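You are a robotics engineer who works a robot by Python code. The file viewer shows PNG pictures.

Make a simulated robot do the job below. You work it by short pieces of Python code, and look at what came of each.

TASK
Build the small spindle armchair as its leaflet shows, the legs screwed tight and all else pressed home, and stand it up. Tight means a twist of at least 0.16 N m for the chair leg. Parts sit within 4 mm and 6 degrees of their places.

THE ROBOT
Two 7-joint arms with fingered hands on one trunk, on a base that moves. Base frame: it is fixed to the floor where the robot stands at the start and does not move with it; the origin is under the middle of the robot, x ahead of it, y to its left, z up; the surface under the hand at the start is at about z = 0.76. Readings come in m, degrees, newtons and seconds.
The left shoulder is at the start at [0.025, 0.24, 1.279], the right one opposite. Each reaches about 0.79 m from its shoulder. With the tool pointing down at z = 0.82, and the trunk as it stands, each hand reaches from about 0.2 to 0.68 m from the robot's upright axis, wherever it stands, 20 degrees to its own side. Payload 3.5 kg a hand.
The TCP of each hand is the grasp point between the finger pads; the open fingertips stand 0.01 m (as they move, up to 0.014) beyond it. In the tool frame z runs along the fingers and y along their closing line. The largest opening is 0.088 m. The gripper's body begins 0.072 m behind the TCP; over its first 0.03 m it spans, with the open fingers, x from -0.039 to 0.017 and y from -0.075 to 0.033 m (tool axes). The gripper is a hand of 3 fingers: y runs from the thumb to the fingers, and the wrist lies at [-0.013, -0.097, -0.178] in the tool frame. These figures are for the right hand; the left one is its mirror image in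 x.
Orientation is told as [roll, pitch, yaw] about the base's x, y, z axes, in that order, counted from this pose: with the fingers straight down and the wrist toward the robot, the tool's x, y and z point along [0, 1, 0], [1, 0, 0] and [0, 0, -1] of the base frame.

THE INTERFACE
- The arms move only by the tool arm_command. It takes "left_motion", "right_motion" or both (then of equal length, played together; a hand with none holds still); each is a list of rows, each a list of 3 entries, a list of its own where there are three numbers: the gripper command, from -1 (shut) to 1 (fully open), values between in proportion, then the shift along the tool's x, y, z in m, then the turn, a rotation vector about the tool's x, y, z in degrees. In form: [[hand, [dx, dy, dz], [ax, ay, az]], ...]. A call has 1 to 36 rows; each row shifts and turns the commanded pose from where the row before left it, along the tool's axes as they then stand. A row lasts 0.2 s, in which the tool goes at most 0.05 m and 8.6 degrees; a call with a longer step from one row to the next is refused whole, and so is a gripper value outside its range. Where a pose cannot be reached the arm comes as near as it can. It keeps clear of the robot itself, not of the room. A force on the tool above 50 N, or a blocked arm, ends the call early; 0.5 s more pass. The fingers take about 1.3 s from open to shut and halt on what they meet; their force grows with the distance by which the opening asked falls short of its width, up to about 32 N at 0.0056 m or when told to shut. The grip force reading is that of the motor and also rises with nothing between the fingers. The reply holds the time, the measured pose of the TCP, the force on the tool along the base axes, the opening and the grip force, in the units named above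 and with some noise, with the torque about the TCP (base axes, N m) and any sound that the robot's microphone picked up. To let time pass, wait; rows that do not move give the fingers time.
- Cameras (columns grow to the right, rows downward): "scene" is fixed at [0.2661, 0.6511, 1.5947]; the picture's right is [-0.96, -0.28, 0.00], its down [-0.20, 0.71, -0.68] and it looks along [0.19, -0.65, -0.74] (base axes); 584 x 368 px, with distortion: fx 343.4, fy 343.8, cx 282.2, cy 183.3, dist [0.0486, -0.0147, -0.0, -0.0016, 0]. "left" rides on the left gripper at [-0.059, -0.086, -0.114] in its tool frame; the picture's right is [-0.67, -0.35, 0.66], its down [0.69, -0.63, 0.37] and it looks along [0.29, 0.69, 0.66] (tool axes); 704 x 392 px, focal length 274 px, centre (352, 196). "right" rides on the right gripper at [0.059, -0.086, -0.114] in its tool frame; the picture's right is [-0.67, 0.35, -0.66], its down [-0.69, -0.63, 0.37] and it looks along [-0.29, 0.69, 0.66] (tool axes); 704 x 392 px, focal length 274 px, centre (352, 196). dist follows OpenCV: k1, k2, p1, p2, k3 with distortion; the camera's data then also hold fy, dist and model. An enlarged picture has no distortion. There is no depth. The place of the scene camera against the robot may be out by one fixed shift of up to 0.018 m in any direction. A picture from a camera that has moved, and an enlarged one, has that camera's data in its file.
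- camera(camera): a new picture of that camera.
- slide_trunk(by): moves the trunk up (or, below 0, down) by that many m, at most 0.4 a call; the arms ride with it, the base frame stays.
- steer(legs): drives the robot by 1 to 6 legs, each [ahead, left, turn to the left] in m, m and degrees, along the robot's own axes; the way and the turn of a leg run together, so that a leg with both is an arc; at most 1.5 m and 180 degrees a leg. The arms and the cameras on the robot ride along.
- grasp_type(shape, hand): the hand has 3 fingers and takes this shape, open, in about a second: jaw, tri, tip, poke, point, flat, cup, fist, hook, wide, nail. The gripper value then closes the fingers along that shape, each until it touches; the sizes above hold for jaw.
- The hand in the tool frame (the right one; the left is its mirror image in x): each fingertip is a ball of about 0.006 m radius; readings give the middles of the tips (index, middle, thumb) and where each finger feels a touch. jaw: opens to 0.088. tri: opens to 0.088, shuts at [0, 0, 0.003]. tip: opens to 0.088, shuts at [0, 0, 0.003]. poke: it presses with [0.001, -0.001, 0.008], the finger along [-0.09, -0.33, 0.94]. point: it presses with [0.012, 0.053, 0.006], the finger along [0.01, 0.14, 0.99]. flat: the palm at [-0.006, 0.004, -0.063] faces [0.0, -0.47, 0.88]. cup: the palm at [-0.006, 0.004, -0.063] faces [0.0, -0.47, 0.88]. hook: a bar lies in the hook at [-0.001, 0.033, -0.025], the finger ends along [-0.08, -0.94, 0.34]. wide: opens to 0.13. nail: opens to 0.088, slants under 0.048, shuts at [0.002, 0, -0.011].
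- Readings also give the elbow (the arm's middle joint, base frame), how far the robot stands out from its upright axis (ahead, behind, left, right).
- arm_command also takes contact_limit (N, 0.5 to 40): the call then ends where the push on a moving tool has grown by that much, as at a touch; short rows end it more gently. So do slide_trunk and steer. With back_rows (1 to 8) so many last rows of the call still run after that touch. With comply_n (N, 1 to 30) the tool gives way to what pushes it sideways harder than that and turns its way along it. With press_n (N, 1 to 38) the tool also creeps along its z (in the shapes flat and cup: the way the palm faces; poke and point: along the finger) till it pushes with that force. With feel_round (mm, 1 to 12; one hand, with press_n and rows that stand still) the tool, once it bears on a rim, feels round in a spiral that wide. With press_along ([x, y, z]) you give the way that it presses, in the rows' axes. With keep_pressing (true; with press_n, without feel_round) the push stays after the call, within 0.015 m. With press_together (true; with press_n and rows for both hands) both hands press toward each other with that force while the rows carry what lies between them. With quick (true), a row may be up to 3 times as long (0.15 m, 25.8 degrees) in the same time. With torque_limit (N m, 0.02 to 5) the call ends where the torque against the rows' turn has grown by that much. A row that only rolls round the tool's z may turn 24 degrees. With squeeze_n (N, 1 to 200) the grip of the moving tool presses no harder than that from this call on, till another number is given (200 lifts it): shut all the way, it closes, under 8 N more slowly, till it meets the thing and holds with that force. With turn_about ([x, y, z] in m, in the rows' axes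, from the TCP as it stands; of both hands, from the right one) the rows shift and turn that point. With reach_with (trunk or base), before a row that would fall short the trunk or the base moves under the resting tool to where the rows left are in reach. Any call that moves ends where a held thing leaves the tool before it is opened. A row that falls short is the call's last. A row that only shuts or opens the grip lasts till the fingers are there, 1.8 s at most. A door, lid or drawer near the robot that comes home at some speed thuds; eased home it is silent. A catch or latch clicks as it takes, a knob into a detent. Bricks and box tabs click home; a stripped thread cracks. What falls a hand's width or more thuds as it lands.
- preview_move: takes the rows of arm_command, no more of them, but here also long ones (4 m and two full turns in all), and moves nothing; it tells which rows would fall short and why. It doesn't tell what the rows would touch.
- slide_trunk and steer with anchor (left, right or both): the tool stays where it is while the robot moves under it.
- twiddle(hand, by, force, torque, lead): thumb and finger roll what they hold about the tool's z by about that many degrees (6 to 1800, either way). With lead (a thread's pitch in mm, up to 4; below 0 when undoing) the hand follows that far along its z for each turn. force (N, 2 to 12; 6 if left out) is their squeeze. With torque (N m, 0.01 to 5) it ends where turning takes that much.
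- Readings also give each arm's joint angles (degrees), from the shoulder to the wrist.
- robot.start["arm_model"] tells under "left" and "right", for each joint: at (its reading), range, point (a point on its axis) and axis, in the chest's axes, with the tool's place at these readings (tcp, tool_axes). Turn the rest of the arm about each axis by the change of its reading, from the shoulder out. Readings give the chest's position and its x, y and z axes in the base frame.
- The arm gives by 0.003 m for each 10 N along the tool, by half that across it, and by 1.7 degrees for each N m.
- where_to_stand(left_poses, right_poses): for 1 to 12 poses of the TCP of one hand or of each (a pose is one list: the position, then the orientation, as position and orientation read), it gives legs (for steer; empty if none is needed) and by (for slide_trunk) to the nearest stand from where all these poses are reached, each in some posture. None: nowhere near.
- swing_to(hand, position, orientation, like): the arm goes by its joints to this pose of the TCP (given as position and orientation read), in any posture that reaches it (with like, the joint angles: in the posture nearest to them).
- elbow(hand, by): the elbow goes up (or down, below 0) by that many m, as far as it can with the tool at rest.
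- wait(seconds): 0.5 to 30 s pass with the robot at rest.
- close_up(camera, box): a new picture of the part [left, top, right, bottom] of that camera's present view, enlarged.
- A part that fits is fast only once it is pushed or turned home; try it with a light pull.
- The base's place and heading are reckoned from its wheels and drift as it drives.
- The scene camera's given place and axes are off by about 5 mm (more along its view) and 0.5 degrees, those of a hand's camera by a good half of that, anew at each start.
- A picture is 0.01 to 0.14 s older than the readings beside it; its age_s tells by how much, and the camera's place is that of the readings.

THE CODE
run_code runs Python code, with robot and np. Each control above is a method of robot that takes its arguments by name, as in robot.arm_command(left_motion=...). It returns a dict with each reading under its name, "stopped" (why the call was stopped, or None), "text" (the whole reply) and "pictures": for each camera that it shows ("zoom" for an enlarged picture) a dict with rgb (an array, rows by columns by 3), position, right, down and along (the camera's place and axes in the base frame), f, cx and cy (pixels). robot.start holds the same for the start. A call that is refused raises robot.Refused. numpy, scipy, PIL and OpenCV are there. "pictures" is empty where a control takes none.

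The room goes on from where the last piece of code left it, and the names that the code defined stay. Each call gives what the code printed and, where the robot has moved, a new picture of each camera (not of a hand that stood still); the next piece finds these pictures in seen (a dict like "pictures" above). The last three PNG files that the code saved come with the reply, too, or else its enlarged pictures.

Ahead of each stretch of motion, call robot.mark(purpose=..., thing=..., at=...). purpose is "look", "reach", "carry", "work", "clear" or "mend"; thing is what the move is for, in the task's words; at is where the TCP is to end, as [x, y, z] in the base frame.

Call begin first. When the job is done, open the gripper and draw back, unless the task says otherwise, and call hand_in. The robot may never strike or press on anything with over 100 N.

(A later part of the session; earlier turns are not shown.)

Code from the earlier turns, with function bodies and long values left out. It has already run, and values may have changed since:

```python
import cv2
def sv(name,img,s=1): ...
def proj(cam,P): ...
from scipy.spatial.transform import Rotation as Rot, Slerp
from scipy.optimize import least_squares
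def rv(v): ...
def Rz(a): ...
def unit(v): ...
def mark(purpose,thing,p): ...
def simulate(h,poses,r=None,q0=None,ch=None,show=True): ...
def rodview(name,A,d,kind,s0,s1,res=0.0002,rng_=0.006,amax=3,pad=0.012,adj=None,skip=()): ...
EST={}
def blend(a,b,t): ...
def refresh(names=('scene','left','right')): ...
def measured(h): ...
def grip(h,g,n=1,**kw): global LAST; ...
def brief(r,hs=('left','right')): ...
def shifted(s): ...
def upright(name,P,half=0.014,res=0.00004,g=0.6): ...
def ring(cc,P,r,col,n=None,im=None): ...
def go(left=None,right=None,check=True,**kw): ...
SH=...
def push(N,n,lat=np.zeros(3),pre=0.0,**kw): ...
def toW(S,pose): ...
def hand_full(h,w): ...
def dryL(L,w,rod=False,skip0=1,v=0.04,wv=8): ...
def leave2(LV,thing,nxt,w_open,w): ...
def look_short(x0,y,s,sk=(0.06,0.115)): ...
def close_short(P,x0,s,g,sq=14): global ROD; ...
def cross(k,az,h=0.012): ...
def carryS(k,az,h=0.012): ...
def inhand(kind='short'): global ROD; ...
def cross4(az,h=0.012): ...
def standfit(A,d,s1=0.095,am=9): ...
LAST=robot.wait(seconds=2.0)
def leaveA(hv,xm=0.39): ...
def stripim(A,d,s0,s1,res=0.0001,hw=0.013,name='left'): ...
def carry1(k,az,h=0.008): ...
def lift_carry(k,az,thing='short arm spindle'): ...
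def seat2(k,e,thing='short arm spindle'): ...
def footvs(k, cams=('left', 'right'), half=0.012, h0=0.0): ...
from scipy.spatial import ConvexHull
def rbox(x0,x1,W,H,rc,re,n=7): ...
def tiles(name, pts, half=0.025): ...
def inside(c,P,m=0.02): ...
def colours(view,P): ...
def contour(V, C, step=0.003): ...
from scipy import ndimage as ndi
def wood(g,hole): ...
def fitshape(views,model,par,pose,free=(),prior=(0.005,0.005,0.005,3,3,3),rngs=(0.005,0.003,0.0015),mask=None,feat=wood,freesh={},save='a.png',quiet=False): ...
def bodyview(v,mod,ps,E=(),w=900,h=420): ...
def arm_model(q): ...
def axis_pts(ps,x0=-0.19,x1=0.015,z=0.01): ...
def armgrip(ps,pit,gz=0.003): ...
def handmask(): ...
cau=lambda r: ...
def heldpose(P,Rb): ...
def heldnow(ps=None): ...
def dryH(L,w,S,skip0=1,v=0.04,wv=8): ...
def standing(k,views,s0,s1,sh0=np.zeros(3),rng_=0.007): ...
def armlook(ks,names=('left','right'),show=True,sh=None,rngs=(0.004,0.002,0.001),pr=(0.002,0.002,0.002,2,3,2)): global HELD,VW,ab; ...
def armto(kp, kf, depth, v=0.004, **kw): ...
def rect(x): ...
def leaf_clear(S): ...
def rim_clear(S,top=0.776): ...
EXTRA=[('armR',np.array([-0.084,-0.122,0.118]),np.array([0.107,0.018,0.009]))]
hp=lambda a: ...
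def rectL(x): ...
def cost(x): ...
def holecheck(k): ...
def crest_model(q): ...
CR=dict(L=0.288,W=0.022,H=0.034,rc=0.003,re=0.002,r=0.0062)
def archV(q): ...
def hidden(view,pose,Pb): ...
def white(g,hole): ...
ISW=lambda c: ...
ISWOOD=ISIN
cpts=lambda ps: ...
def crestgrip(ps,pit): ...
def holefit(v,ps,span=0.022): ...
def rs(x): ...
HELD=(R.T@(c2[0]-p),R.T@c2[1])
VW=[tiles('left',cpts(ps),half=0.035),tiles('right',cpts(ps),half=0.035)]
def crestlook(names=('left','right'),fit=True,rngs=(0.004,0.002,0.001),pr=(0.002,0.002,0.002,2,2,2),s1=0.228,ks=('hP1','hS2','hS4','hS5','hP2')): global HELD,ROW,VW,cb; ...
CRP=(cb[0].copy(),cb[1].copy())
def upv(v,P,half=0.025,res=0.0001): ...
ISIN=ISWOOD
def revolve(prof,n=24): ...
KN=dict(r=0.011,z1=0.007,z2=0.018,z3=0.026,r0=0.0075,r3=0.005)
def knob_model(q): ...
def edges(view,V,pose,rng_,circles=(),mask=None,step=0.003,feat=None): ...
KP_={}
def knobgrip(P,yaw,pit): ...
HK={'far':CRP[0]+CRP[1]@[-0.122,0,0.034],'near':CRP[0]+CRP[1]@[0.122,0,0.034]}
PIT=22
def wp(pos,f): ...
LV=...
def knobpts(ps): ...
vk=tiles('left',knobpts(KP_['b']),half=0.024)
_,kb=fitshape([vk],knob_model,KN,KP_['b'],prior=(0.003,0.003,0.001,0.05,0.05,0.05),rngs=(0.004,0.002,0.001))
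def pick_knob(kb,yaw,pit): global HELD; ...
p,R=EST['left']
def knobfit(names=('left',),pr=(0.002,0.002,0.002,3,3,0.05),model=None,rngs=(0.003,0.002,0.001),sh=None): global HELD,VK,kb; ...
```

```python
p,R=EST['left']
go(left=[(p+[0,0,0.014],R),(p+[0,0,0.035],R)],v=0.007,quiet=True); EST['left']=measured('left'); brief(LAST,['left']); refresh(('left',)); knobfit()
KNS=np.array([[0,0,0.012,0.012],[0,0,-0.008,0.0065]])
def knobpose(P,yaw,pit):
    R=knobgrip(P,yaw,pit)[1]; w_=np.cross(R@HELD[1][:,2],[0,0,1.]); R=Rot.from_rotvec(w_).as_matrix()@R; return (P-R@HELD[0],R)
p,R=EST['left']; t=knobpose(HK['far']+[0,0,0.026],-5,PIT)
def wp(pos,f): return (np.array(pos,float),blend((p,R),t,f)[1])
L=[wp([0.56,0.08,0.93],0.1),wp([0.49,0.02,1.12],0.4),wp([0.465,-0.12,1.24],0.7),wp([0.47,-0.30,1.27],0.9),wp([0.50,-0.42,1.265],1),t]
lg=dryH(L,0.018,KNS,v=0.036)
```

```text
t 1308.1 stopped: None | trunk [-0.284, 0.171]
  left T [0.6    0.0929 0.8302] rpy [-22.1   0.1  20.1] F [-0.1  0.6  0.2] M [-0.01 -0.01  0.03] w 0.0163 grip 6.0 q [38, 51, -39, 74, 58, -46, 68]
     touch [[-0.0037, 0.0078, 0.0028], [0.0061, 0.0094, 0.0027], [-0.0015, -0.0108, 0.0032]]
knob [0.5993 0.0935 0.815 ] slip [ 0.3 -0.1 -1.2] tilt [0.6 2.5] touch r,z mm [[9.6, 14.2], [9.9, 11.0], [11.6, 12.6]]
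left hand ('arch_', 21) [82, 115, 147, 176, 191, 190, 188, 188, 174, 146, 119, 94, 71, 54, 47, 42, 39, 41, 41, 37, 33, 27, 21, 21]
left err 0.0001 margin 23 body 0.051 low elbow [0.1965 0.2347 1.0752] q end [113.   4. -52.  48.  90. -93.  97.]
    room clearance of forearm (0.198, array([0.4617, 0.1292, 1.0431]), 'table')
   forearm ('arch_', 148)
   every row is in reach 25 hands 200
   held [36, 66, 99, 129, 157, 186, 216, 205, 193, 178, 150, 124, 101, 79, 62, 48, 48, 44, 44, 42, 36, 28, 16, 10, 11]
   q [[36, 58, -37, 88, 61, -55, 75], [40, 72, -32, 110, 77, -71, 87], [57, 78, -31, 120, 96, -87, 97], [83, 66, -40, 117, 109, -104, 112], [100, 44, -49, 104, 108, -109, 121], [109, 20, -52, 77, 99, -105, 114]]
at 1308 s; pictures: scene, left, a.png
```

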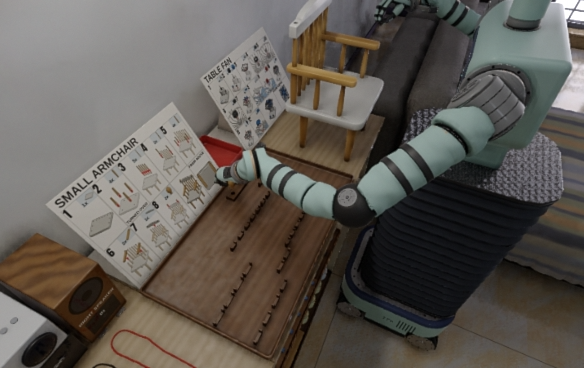

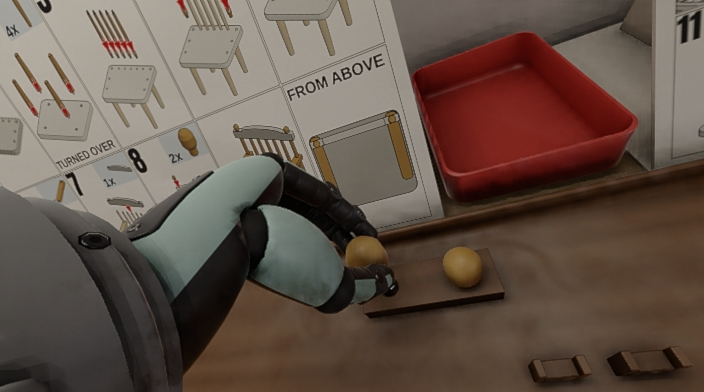

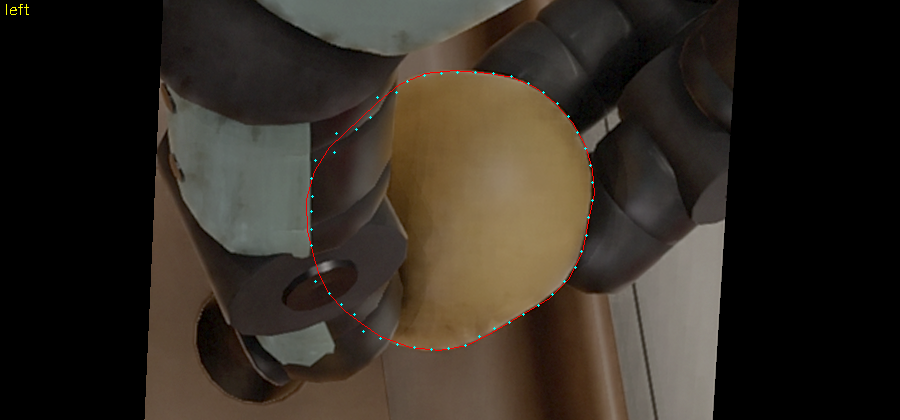

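```python
H0=HELD[0].copy()
go(left=L[:3],v=0.036,w=7,smooth=1,quiet=True); EST['left']=measured('left'); brief(LAST,['left']); refresh(('left',)); knobfit()
assert all(LAST['left_touch']) and np.linalg.norm(HELD[0]-H0)<0.003
go(left=L[3:],v=0.03,w=7,smooth=1,hold=1,quiet=True); EST['left']=measured('left'); brief(LAST,['left']); refresh()
SH['left']=np.zeros(3); SH['right']=VW[1]['sh'].copy()
ims=[upright(n,HK['far']+[0,0,0.018],half=0.035,res=0.0001)['rgb'] for n in ('left','right')]; sv('b.png',np.hstack(ims))
```

```text
t 1312.5 stopped: None | trunk [-0.284, 0.171]
  left T [ 0.4657 -0.1186  1.2401] rpy [-20.9  -0.9   2.7] F [ 0.7 -1.  -0.5] M [-0.01 -0.02  0.  ] w 0.0162 grip 6.5 q [88, 65, -42, 116, 112, -104, 113]
     touch [[-0.0027, 0.0082, 0.0027], [0.0066, 0.0108, 0.003], [-0.0006, -0.0106, 0.0017]]
knob [ 0.4652 -0.1167  1.2255] slip [-0.6  0.6  0.8] tilt [0.5 3.3] touch r,z mm [[10.5, 13.0], [11.6, 9.9], [10.9, 12.8]]
t 1315.6 stopped: None | trunk [-0.284, 0.171]
  left T [ 0.528  -0.4462  1.2462] rpy [-19.6  -1.2  -5.1] F [-1.1  0.5  0.7] M [ 0.01  0.   -0.01] w 0.0165 grip 5.8 q [113, 6, -54, 51, 91, -93, 98]
     touch [[-0.0046, 0.0082, 0.0029], [0.0067, 0.0095, 0.0029], [-0.0012, -0.0108, 0.0023]]
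at 1316 s; pictures: scene, left, a.png, b.png
```

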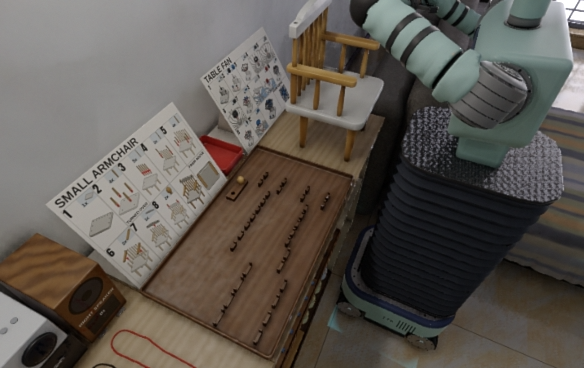

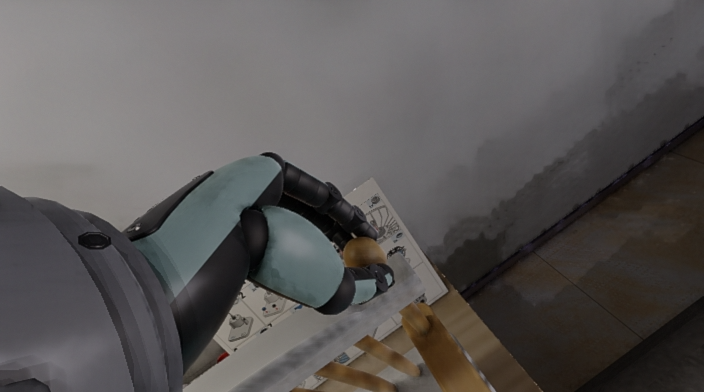

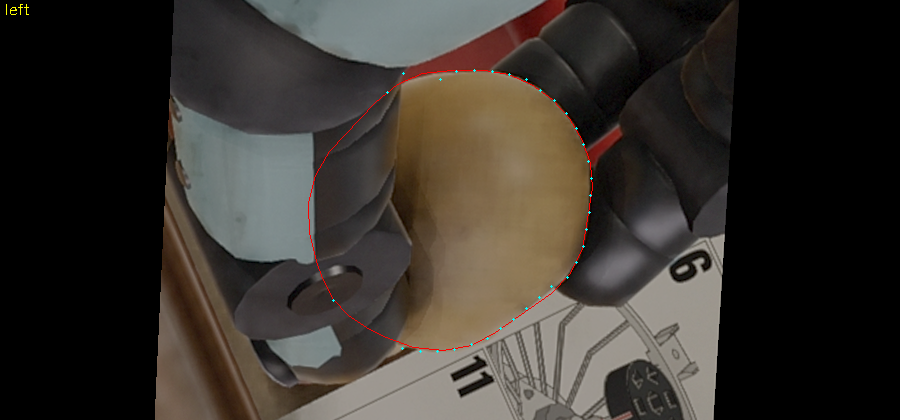

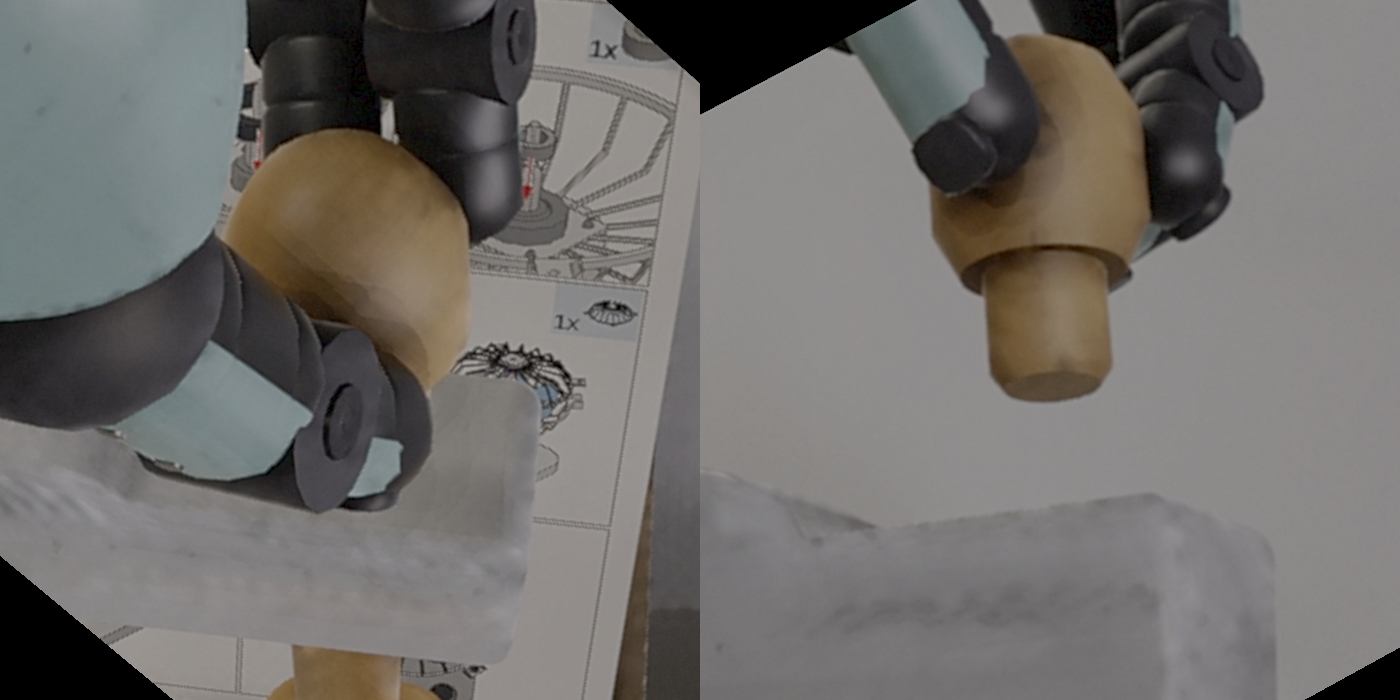

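```python
KN2=dict(r=0.011,z1=0.005,z2=0.016,z3=0.0225,r0=0.0085,r3=0.0068,L=0.012,rt=0.006,rf=0.0043)
def knob_parts(q): return [revolve([(0,q['r0']),(q['z1'],q['r']),(q['z2'],q['r']),(q['z3'],q['r3'])],32),revolve([(-q['L'],q['rf']),(-q['L']+0.0017,q['rt']),(0,q['rt'])],32)]
def kitems(q,Cb):
    H_,T_=knob_parts(q); it=[(0,i,j,t_,True) for i,j,t_ in contour(H_,Cb,0.0012)]
    if Cb[2]<0.05:
        it+=[(1,i,j,t_,True) for i,j,t_ in contour(T_,Cb,0.001) if (T_[i]+(T_[j]-T_[i])*t_)[2]<-0.003]
        it=[a for a in it if not(a[0]==0 and H_[a[1]][2]<1e-4 and H_[a[2]][2]<1e-4 and abs(np.cross(unit(Cb*[1,1,0]),H_[a[1]])[2])<0.0068)]
    if Cb[2]<-0.03:
        u=unit(Cb*[1,1,0])
        for part,V,o in ((0,H_,0),(1,T_,0),(1,T_,64)):
            for i in range(32):
                if unit(V[o+i]*[1,1,0])@u>0.3: it.append((part,o+i,o+(i+1)%32,0.0,False))
    return it
def knobfit2(views,ps,free=(),pr=(0.002,0.002,0.002,10,10),rngs=(0.0025,0.0015,0.0008,0.0006),save='a.png'):
    global KN2
    q0=dict(KN2); x=np.zeros(5+len(free)); prr=np.r_[pr,[0.002]*len(free)]; c0=ps[0]+ps[1]@[0,0,0.011]
    def un(x):
        q=dict(q0); q.update({k:q0[k]+x[5+i] for i,k in enumerate(free)}); R=rv(np.r_[x[3:5],0])@ps[1]; return q,(c0+x[:3]-R@[0,0,0.011],R)
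    for rg in rngs:
        q,(p,R)=un(x); Pt=knob_parts(q); obs=[]; ts=np.arange(-rg,rg+1e-9,0.0001)
        for v in views:
            C=v['C']; pp=p-v['sh']
            for it in kitems(q,R.T@(C-pp)):
                V=Pt[it[0]]; P=pp+R@(V[it[1]]+(V[it[2]]-V[it[1]])*it[3]); T=unit(R@(V[it[2]]-V[it[1]])); n=unit(np.cross(T,P-C)); n*=np.sign(n@(P-pp-R@V.mean(0)))
                col=colours(v,P+np.r_[ts[0]-0.0006,ts][:,None,None]*n+np.linspace(-1,1,3)[None,:,None]*T*0.0004)
                if col is None: continue
                col=col.mean(1); c_in=col[0]; col=col[1:]; sg=max(1.5,0.6*np.linalg.norm(P-C)/v['tiles'][0]['f']/0.0001); g=ndi.gaussian_filter1d(np.log(col+12),sg,axis=0,order=1)
                if (c_in[0]-c_in[2])/(c_in[0]+c_in[2]+6)<0.2 or c_in[0]<35: continue
                if not it[4] and rg>0.001: continue
                sc=(wood(g,False) if it[4] else np.abs(g.mean(1)))*np.exp(-0.5*(ts/(rg*1.6))**2); k=sc.argmax()
                if 0<k<len(ts)-1 and sc[k]*sg>0.012: obs.append((v,it,P+ts[k]*n,n))
        E=np.array([o[2] for o in obs]); N=np.array([o[3] for o in obs])
        def pts(x):
            q,(p,R)=un(x); Pt=knob_parts(q); return np.array([p-v['sh']+R@(Pt[i[0]][i[1]]+(Pt[i[0]][i[2]]-Pt[i[0]][i[1]])*i[3]) for v,i,_,_ in obs])
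        x=least_squares(lambda x:np.r_[cau(((pts(x)-E)*N).sum(1)/(rg*0.2)),x/prr*1.5],x,x_scale=prr).x
    q,(p,R)=un(x); KN2=q; ims=[]
    for v in views:
        cc=upv(v,p+R@[0,0,0.005],half=0.024,res=0.00007)
        for V in knob_parts(q):
            qq=proj(cc,p+V@R.T); cv2.polylines(cc['rgb'],[np.round(qq[ConvexHull(qq).vertices]).astype(np.int32)],True,(255,0,0),1)
        for o in obs:
            if o[0] is v: cv2.circle(cc['rgb'],tuple(np.round(proj(cc,o[2]+v['sh'])[0]).astype(int).tolist()),2,(0,255,255),-1)
        ims.append(cc['rgb'])
    if save: sv(save,np.hstack(ims))
    print('knob',np.round(p,4),'tilt',np.round(np.degrees(R[:2,2]),1),'foot',np.round(p-R[:,2]*q['L'],4)); return (p,R)
# the rail in each view: shift of each camera that puts it where the model has it
def railshift(name,k,sh0):
    global ISIN
    ISIN=ISW; sx={'far':-1,'near':1}[k]; v=tiles(name,[CRP[0]+CRP[1]@[sx*x_,0,0.017] for x_ in (0.13,0.11,0.085,0.06)],half=0.03); v['sh']=sh0.copy()
    _,c_=fitshape([v],crest_model,CR,CRP,prior=(0.002,0.002,0.0015,0.1,0.1,0.15),rngs=(0.004,0.002,0.001),feat=white,quiet=True,save=None); ISIN=ISWOOD
    sh=sh0+HK[k]-(c_[0]+c_[1]@[sx*0.122,0,0.034]); v['sh']=sh
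    kp={'far':'hP2','near':'hP1'}[k]; A=HK[k]-CRP[1][:,2]*(0.034+0.232); r_=rodview(name,A,CRP[1][:,2],'post',0.16,0.222,adj=shifted(sh),amax=0.6,rng_=0.004)
    off=(r_['a']+r_['b']*(0.222-r_['sm'])) if r_ else None
    print(name,'shift',np.round(sh*1000,1),'post off',None if r_ is None else (round(off*1000,2),round(r_['score'],1)))
    cc=upv(v,HK[k]+[0,0,-0.01],half=0.04,res=0.00012); V,cir=crest_model(CR); qq=proj(cc,CRP[0]+V@CRP[1].T); cv2.polylines(cc['rgb'],[np.round(qq[ConvexHull(qq).vertices]).astype(np.int32)],True,(255,0,0),1); ring(cc,HK[k],0.0062,(255,0,0)); ring(cc,HK[k]-[0,0,0.034],0.0075,(0,255,0))
    return sh,cc['rgb']
shl,i1=railshift('left','far',np.zeros(3)); shr,i2=railshift('right','far',VW[1]['sh']); sv('b.png',np.hstack([i1,i2]))
ps=heldnow(); ps=(ps[0]+shl,ps[1]); VK=[tiles(n,knobpts(ps),half=0.028) for n in ('left','right')]; VK[0]['sh']=shl; VK[1]['sh']=shr
kb=knobfit2(VK,ps,free=('z1','z2','z3','r0','r3','L','rf'),rngs=(0.004,0.0025,0.0015,0.001,0.0008,0.0006)); print({k:round(float(v),4) for k,v in KN2.items()},HK['far'])
```

```text
left shift [0.6 0.1 0.4] post off (np.float64(-0.02), np.float64(1.9))
right shift [ 0.6 -0.1 -1.6] post off (np.float64(0.8), np.float64(8.2))
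knob [ 0.5294 -0.4442  1.2326] tilt [0.5 4.9] foot [ 0.5293 -0.4453  1.2207]
{'r': 0.011, 'z1': 0.0049, 'z2': 0.0154, 'z3': 0.0221, 'r0': 0.0079, 'r3': 0.008, 'L': 0.012, 'rt': 0.006, 'rf': 0.0047} [ 0.5318 -0.4431  1.2071]
at 1316 s; pictures: b.png, a.png
```

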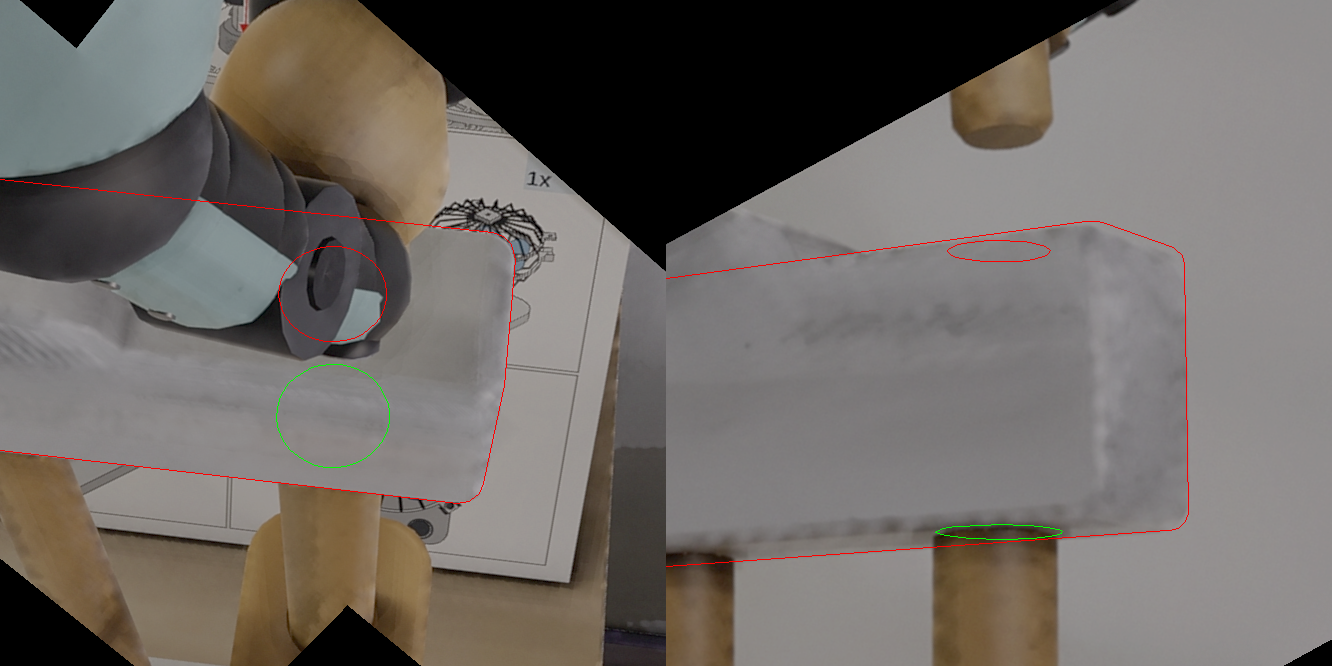

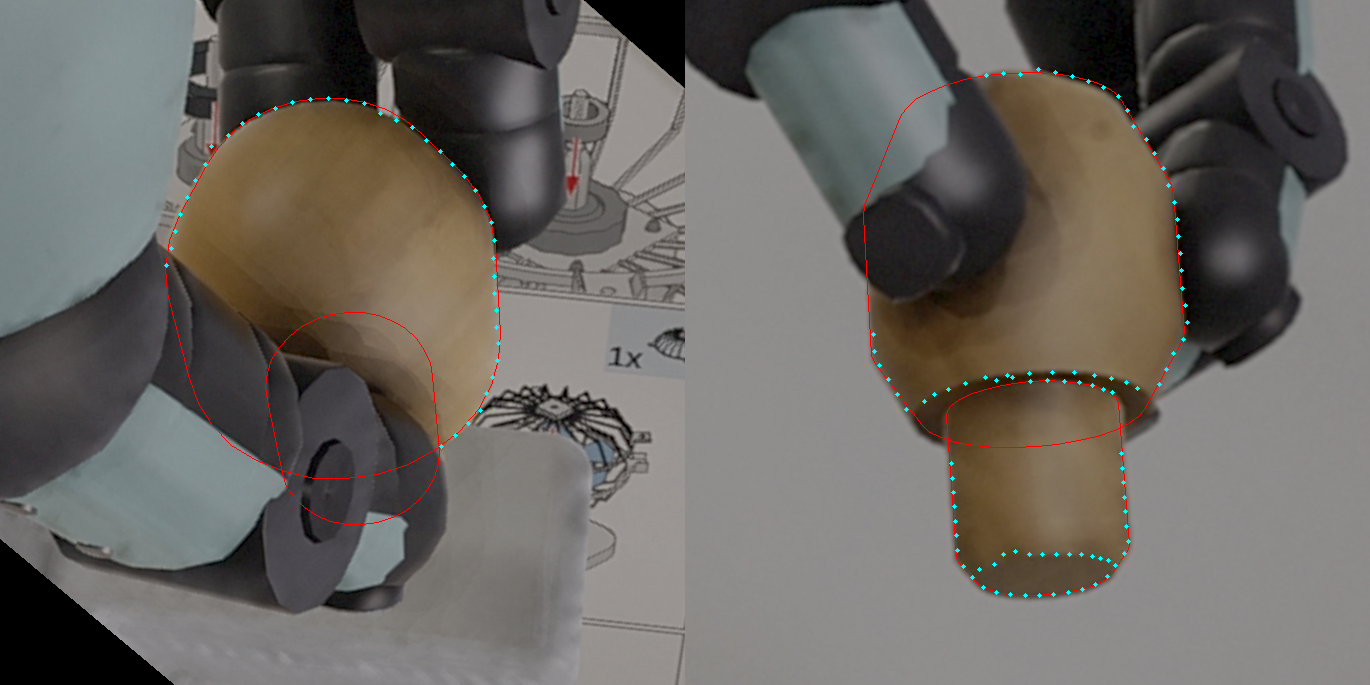

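```python
def setheld(kb,shl):
    global HELD
    p,R=EST['left']; HELD=(R.T@(kb[0]-shl-p),R.T@kb[1])
def knobto(k,h,yaw=0,frac=1.0):
    R=Rz(yaw)@EST['left'][1]; w_=np.cross(R@HELD[1][:,2],[0,0,1.]); R=Rot.from_rotvec(w_*frac).as_matrix()@R
    foot=HELD[0]-HELD[1][:,2]*KN2['L']; return (HK[k]-shl+[0,0,h]-R@foot,R)
def knoblook(k):
    global shl,shr,kb,VK
    refresh(('left','right')); shl,i1=railshift('left',k,shl); shr,i2=railshift('right',k,shr)
    kp={'far':'hP2','near':'hP1'}[k]; A=HK[k]-CRP[1][:,2]*(0.034+0.232); r_=rodview('right',A,CRP[1][:,2],'post',0.16,0.225,adj=shifted(shr),amax=0.3,rng_=0.004); shr=shr-r_['n']*(r_['a']+r_['b']*(0.225-r_['sm']))*0.8
    ps=heldnow(); ps=(ps[0]+shl,ps[1]); VK=[tiles(n,knobpts(ps),half=0.028) for n in ('left','right')]; VK[0]['sh']=shl; VK[1]['sh']=shr
    kb=knobfit2(VK,ps,pr=(0.002,0.002,0.002,6,6)); setheld(kb,shl); sv('b.png',np.hstack([i1,i2])); e=kb[0]-kb[1][:,2]*KN2['L']-HK[k]; print('foot - hole mm',np.round(e*1000,1)); return e
e=knoblook('far')
t=knobto('far',0.003,yaw=-6,frac=0.9); q_,lg=simulate('left',[t,(t[0]-[0,0,0.017],t[1])])
go(left=[(t[0]+[0,0,0.004],t[1]),t],v=0.004,w=2,hold=1,quiet=True); EST['left']=measured('left'); brief(LAST,['left'])
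e=knoblook('far')
```

```text
left shift [0.5 0.2 0.7] post off (np.float64(0.36), np.float64(1.8))
right shift [ 0.1 -0.4 -1.7] post off (np.float64(0.8), np.float64(8.0))
knob [ 0.5299 -0.4445  1.2328] tilt [0.2 5.3] foot [ 0.5299 -0.4457  1.2208]
foot - hole mm [-1.9 -2.5 13.8]
left err 0.0000 margin 26 body 0.049 low elbow [ 0.3206 -0.1251  1.2957] q end [111.   4. -55.  49.  91. -91.  89.]
    room clearance of forearm (0.451, array([ 0.3206, -0.1251,  1.2957]), 'table')
t 1317.2 stopped: None | trunk [-0.284, 0.171]
  left T [ 0.5315 -0.4451  1.2338] rpy [-14.9  -1.1 -11.1] F [0.3 0.1 0.1] M [-0.03  0.   -0.01] w 0.015 grip 5.6 q [113, 4, -53, 46, 92, -92, 88]
     touch [[-0.004, 0.0081, 0.0031], [0.0071, 0.0104, 0.0029], [0.0003, -0.0105, 0.0029]]
left shift [0.2 0.6 1.3] post off (np.float64(1.01), np.float64(2.0))
right shift [ 0.3 -0.6 -1.8] post off (np.float64(0.8), np.float64(8.1))
knob [ 0.5329 -0.4428  1.2228] tilt [-3.1  2. ] foot [ 0.5335 -0.4432  1.2108]
foot - hole mm [ 1.7 -0.1  3.7]
at 1317 s; pictures: scene, left, a.png, b.png
```

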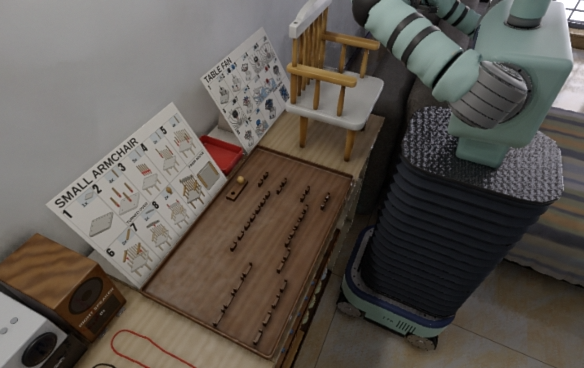

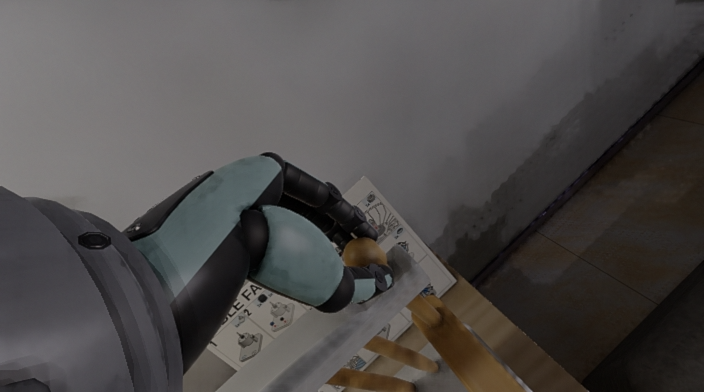

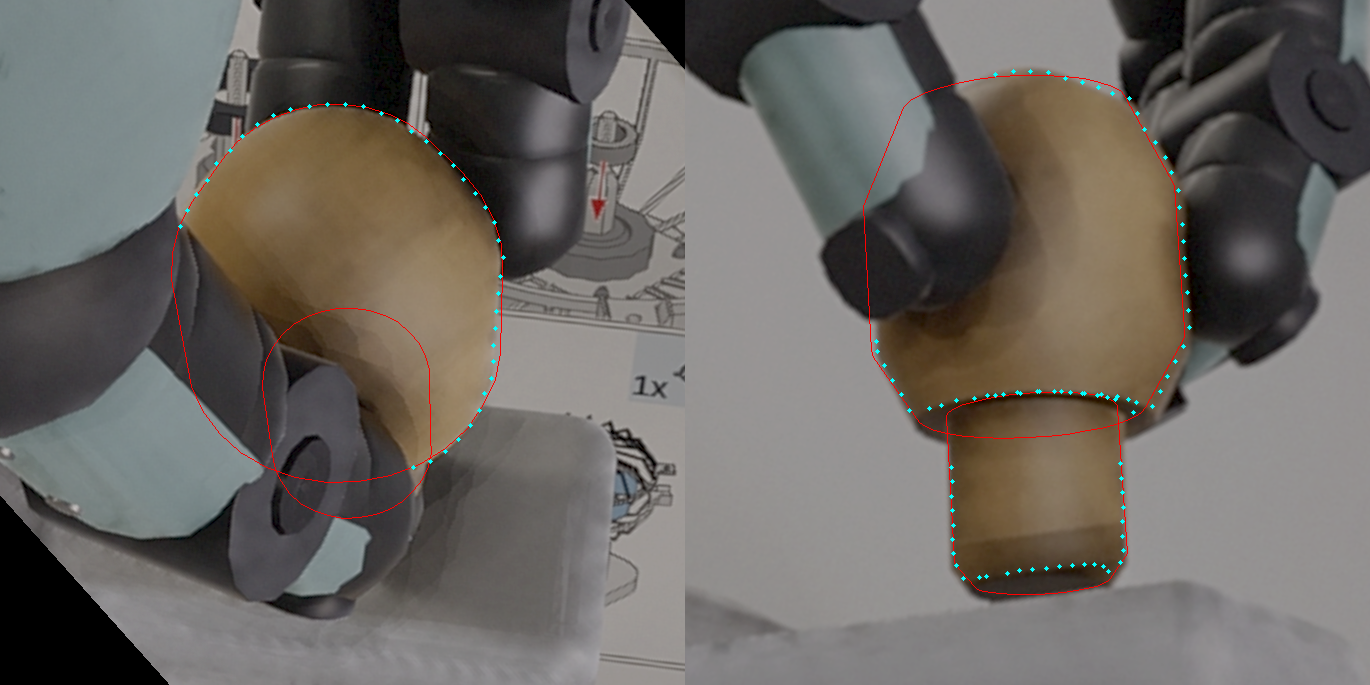

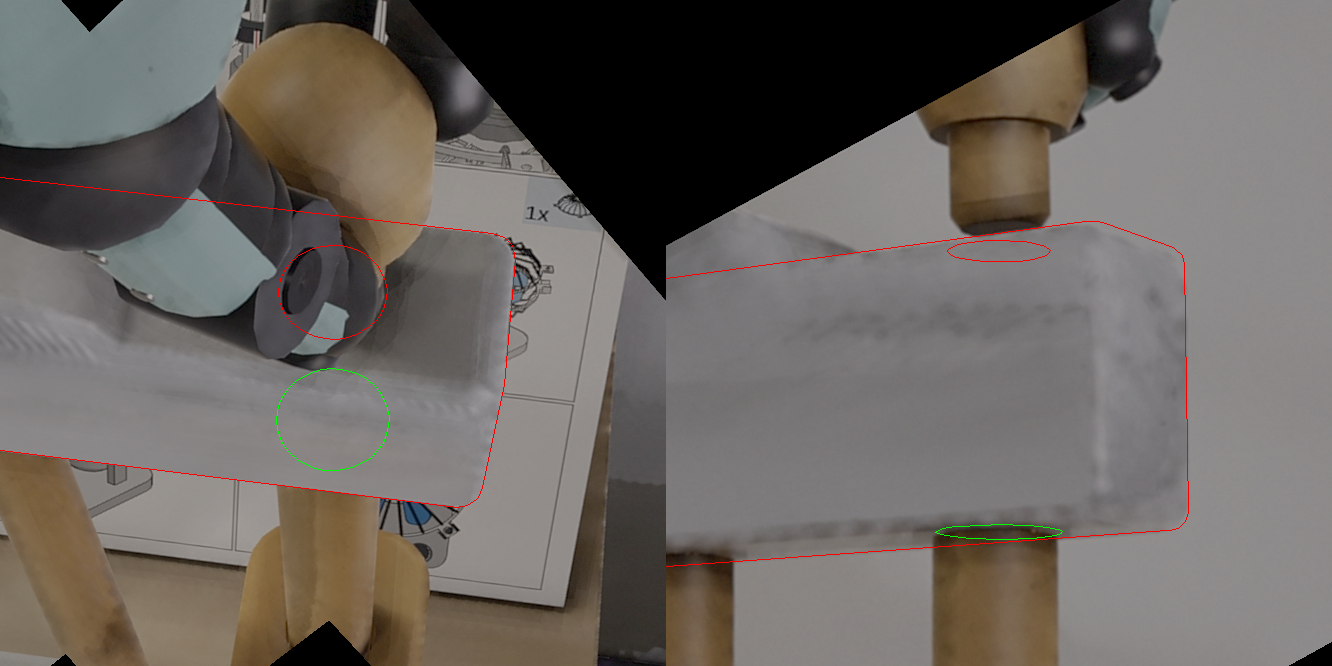

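```python
p,R=EST['left']; t=p+[-0.0012,0.0001,0]; mark('work','knob',t-[0,0,0.016])
go(left=[(t-[0,0,0.001],R),(t-[0,0,0.0115],R)],v=0.0018,contact_limit=2.5,quiet=True); EST['left']=measured('left'); brief(LAST,['left']); refresh(('left','right'))
SH['left']=shl; SH['right']=shr; sv('b.png',np.hstack([upright(n,HK['far']+[0,0,0.012],half=0.028,res=0.00008)['rgb'] for n in ('left','right')]))
```

```text
t 1319.3 stopped: None | trunk [-0.284, 0.171]
  left T [ 0.531  -0.4461  1.2244] rpy [-14.9  -1.1 -11.1] F [-0.5 -0.6 -0.1] M [ 0.   -0.01  0.01] w 0.0149 grip 5.5 q [112, 4, -54, 49, 91, -92, 89]
     touch [[-0.0043, 0.0079, 0.0034], [0.0066, 0.0094, 0.0029], [0.0003, -0.0111, 0.003]]
at 1319 s; pictures: scene, left, b.png
```

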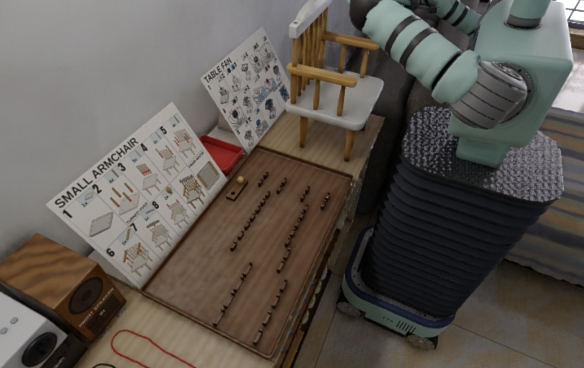

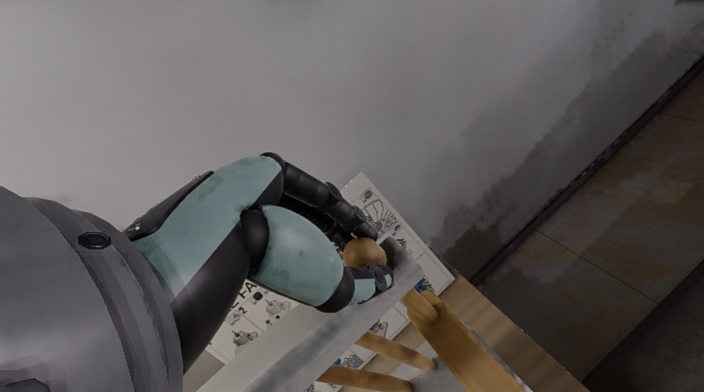

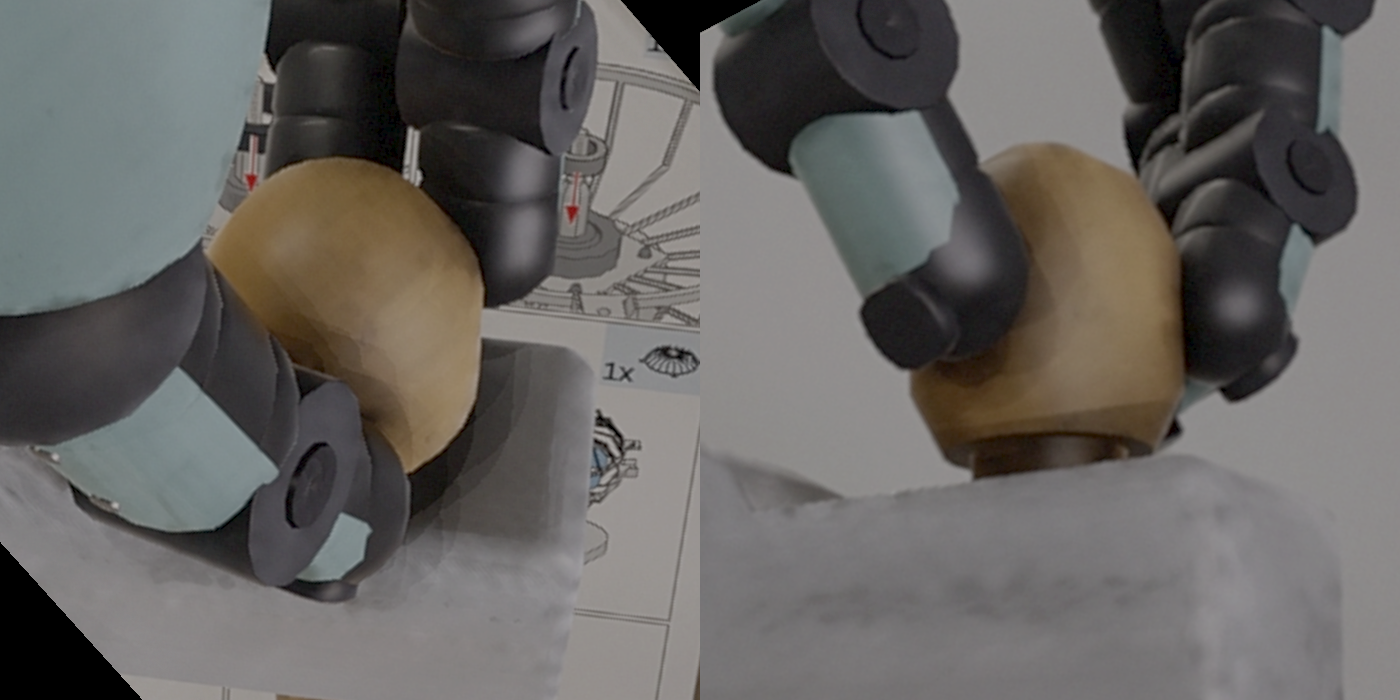

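```python
push(11,7,squeeze_n=12); refresh(('left','right'))
sv('b.png',np.hstack([upright(n,HK['far']+[0,0,0.012],half=0.028,res=0.00008)['rgb'] for n in ('left','right')]))
```

```text
t 1321.0 stopped: None | trunk [-0.284, 0.171]
  left T [ 0.5301 -0.4462  1.2178] rpy [-15.   -1.3 -11.1] F [ 2.2 -2.3 11.1] mean [ 1.86 -1.23  7.9 ] M [-0.01 -0.03 -0.04] w 0.0165 grip 12.7 q [111, 4, -54, 50, 90, -92, 90]
     touch [[-0.004, 0.0094, 0.0035], [0.0063, 0.0108, 0.0024], [0.0, -0.01, 0.0018]]
  + heard snap
     went mm [-0.  -0.1 -5.8] tips [[-0.005, 0.0112, 0.0028], [0.0074, 0.0133, 0.0019], [-0.0015, -0.0138, 0.0025]] ['heard: snap']
at 1321 s; pictures: scene, left, b.png
```

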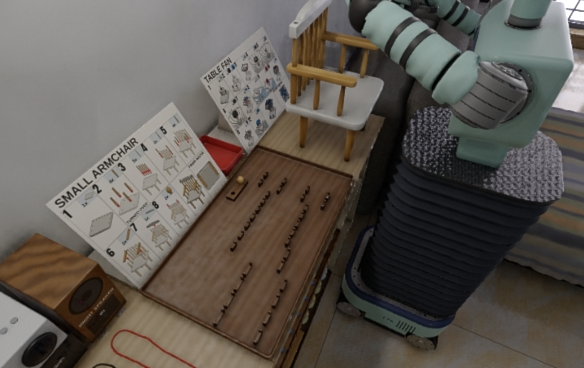

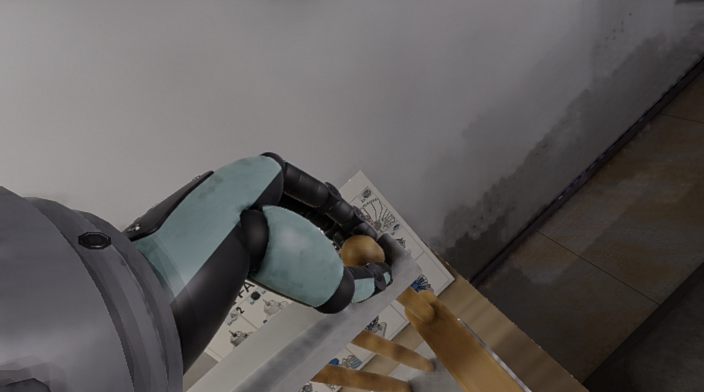

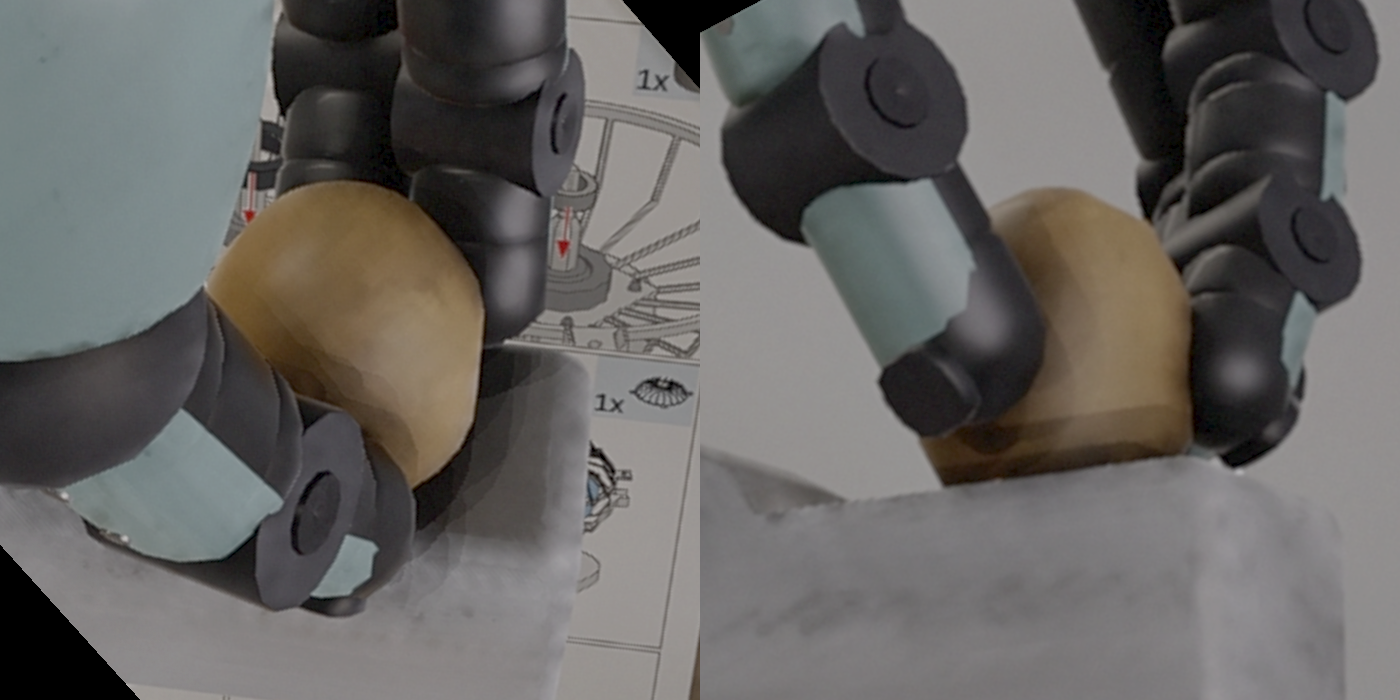

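```python
EXTRA.append(('knobR',np.array([0,-0.122,0.260]),np.array([0.011,0.011,0.013])))
p,R=EST['left']; ka=(np.array([0.600,0.044,0.7778]),np.eye(3)); tg=knobgrip(ka[0],0,3); hv=(tg[0]+[0,0,0.035],tg[1])
def wp(pos,f): return (np.array(pos,float),blend((p,R),hv,f)[1])
LV=[(p+[-0.002,0.004,0.032],R),wp([0.49,-0.37,1.27],0.1),wp([0.465,-0.2,1.26],0.3),wp([0.465,-0.07,1.2],0.5),wp([0.51,0.02,1.04],0.8),wp([0.585,0.042,0.89],1),hv]
lg=dryL(LV+[tg],0.034,skip0=2)
S=toW(hand_full('left',0.034),tg); print('leaflet',leaf_clear(S),'max x',(S[:,0]+S[:,3]).max())
leave2(LV,'knob','second knob',0.036,0.034)
vk=tiles('left',knobpts(ka),half=0.024); _,kb=fitshape([vk],knob_model,KN,ka,prior=(0.003,0.003,0.001,0.05,0.05,0.05),rngs=(0.004,0.002,0.001)); print(kb[0])
```

```text
left hand ('tray', -4) [30, 33, 34, 34, 34, 40, 39, 50, 76, 100, 121, 140, 157, 156, 148, 143, 144, 111, 77, 43, 17, -4]
left err 0.0000 margin 26 body 0.083 low elbow [0.2415 0.159  1.04  ] q end [ 43.  41. -44.  67.  53. -53.  48.]
    room clearance of forearm (0.125, array([0.5035, 0.0642, 0.9701]), 'table')
   forearm ('shorts', 136)
   every row is in reach 24 hands 193
leaflet 0.02575492943572391 max x 0.6478499999999999
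t 1323.2 stopped: None | trunk [-0.283, 0.171]
  left T [ 0.5318 -0.4465  1.2192] rpy [-14.9  -1.3 -11.1] F [-0.2 -0.   0.7] mean [ 0.27 -0.04  0.1 ] M [ 0.01 -0.01  0.  ] w 0.0353 grip 0.1 q [111, 4, -54, 50, 90, -92, 90]
     tips [[-0.0052, 0.0234, 0.0039], [0.0088, 0.0244, 0.0025], [0.0001, -0.0242, 0.0018]]
t 1328.5 stopped: None | trunk [-0.283, 0.171]
  left T [0.6001 0.0432 0.8243] rpy [-3.   0.2 -0.5] F [ 0.3 -0.4  0.6] M [ 0.02  0.   -0.04] w 0.0349 grip 0.0 q [45, 46, -46, 74, 57, -57, 53]
   off target left [-0.1  1.2 -4. ] mm [-0.   0.2 -0.5] elbow [0.2434 0.1768 1.0598]
   left n 51 med mm 0.06 sh [0. 0. 0.]
[0.6002 0.0432 0.7779]
at 1329 s; pictures: scene, left, a.png
```

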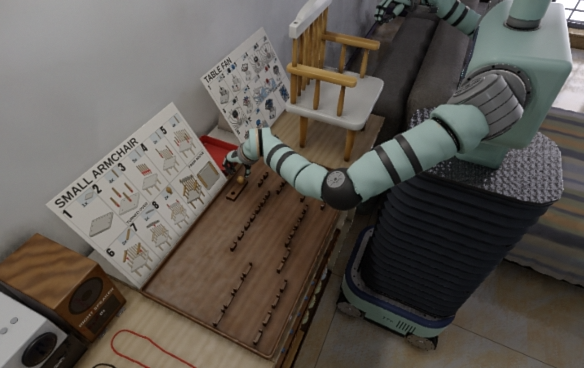

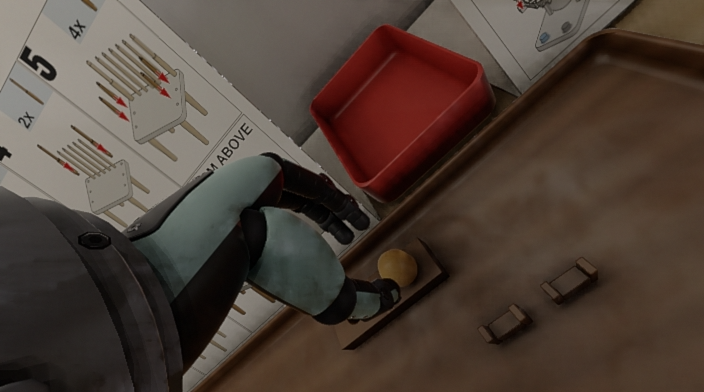

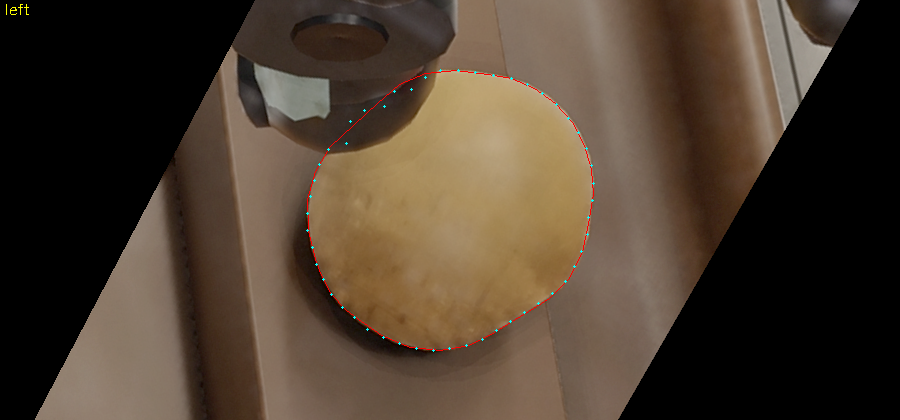

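```python
pick_knob((kb[0]+[0,0,0.0005],kb[1]),0,3)
```

```text
off [-0.8  1.  -0.2]
t 1333.1 stopped: None | trunk [-0.283, 0.171]
  left T [0.6013 0.0402 0.7936] rpy [-3.   0.2  0.2] F [-0.3  0.2  0. ] mean [ 0.37 -0.01  0.07] M [0.02 0.   0.01] w 0.014 grip 4.6 q [44, 42, -47, 69, 54, -53, 52]
     touch [[-0.0039, 0.006, 0.0043], [0.0076, 0.0083, 0.0028], [-0.0001, -0.0134, 0.0019]]
     tips [[-0.0048, 0.0104, 0.0037], [0.0098, 0.0123, 0.0029], [-0.0004, -0.0173, 0.0026]]
   left n 51 med mm 0.11 sh [0. 0. 0.]
[0.6    0.0439 0.7783]
touch r,z mm [[10.7 11.2]
 [10.5 12.1]
 [12.6 13.5]]
at 1333 s; pictures: scene, left, a.png
```

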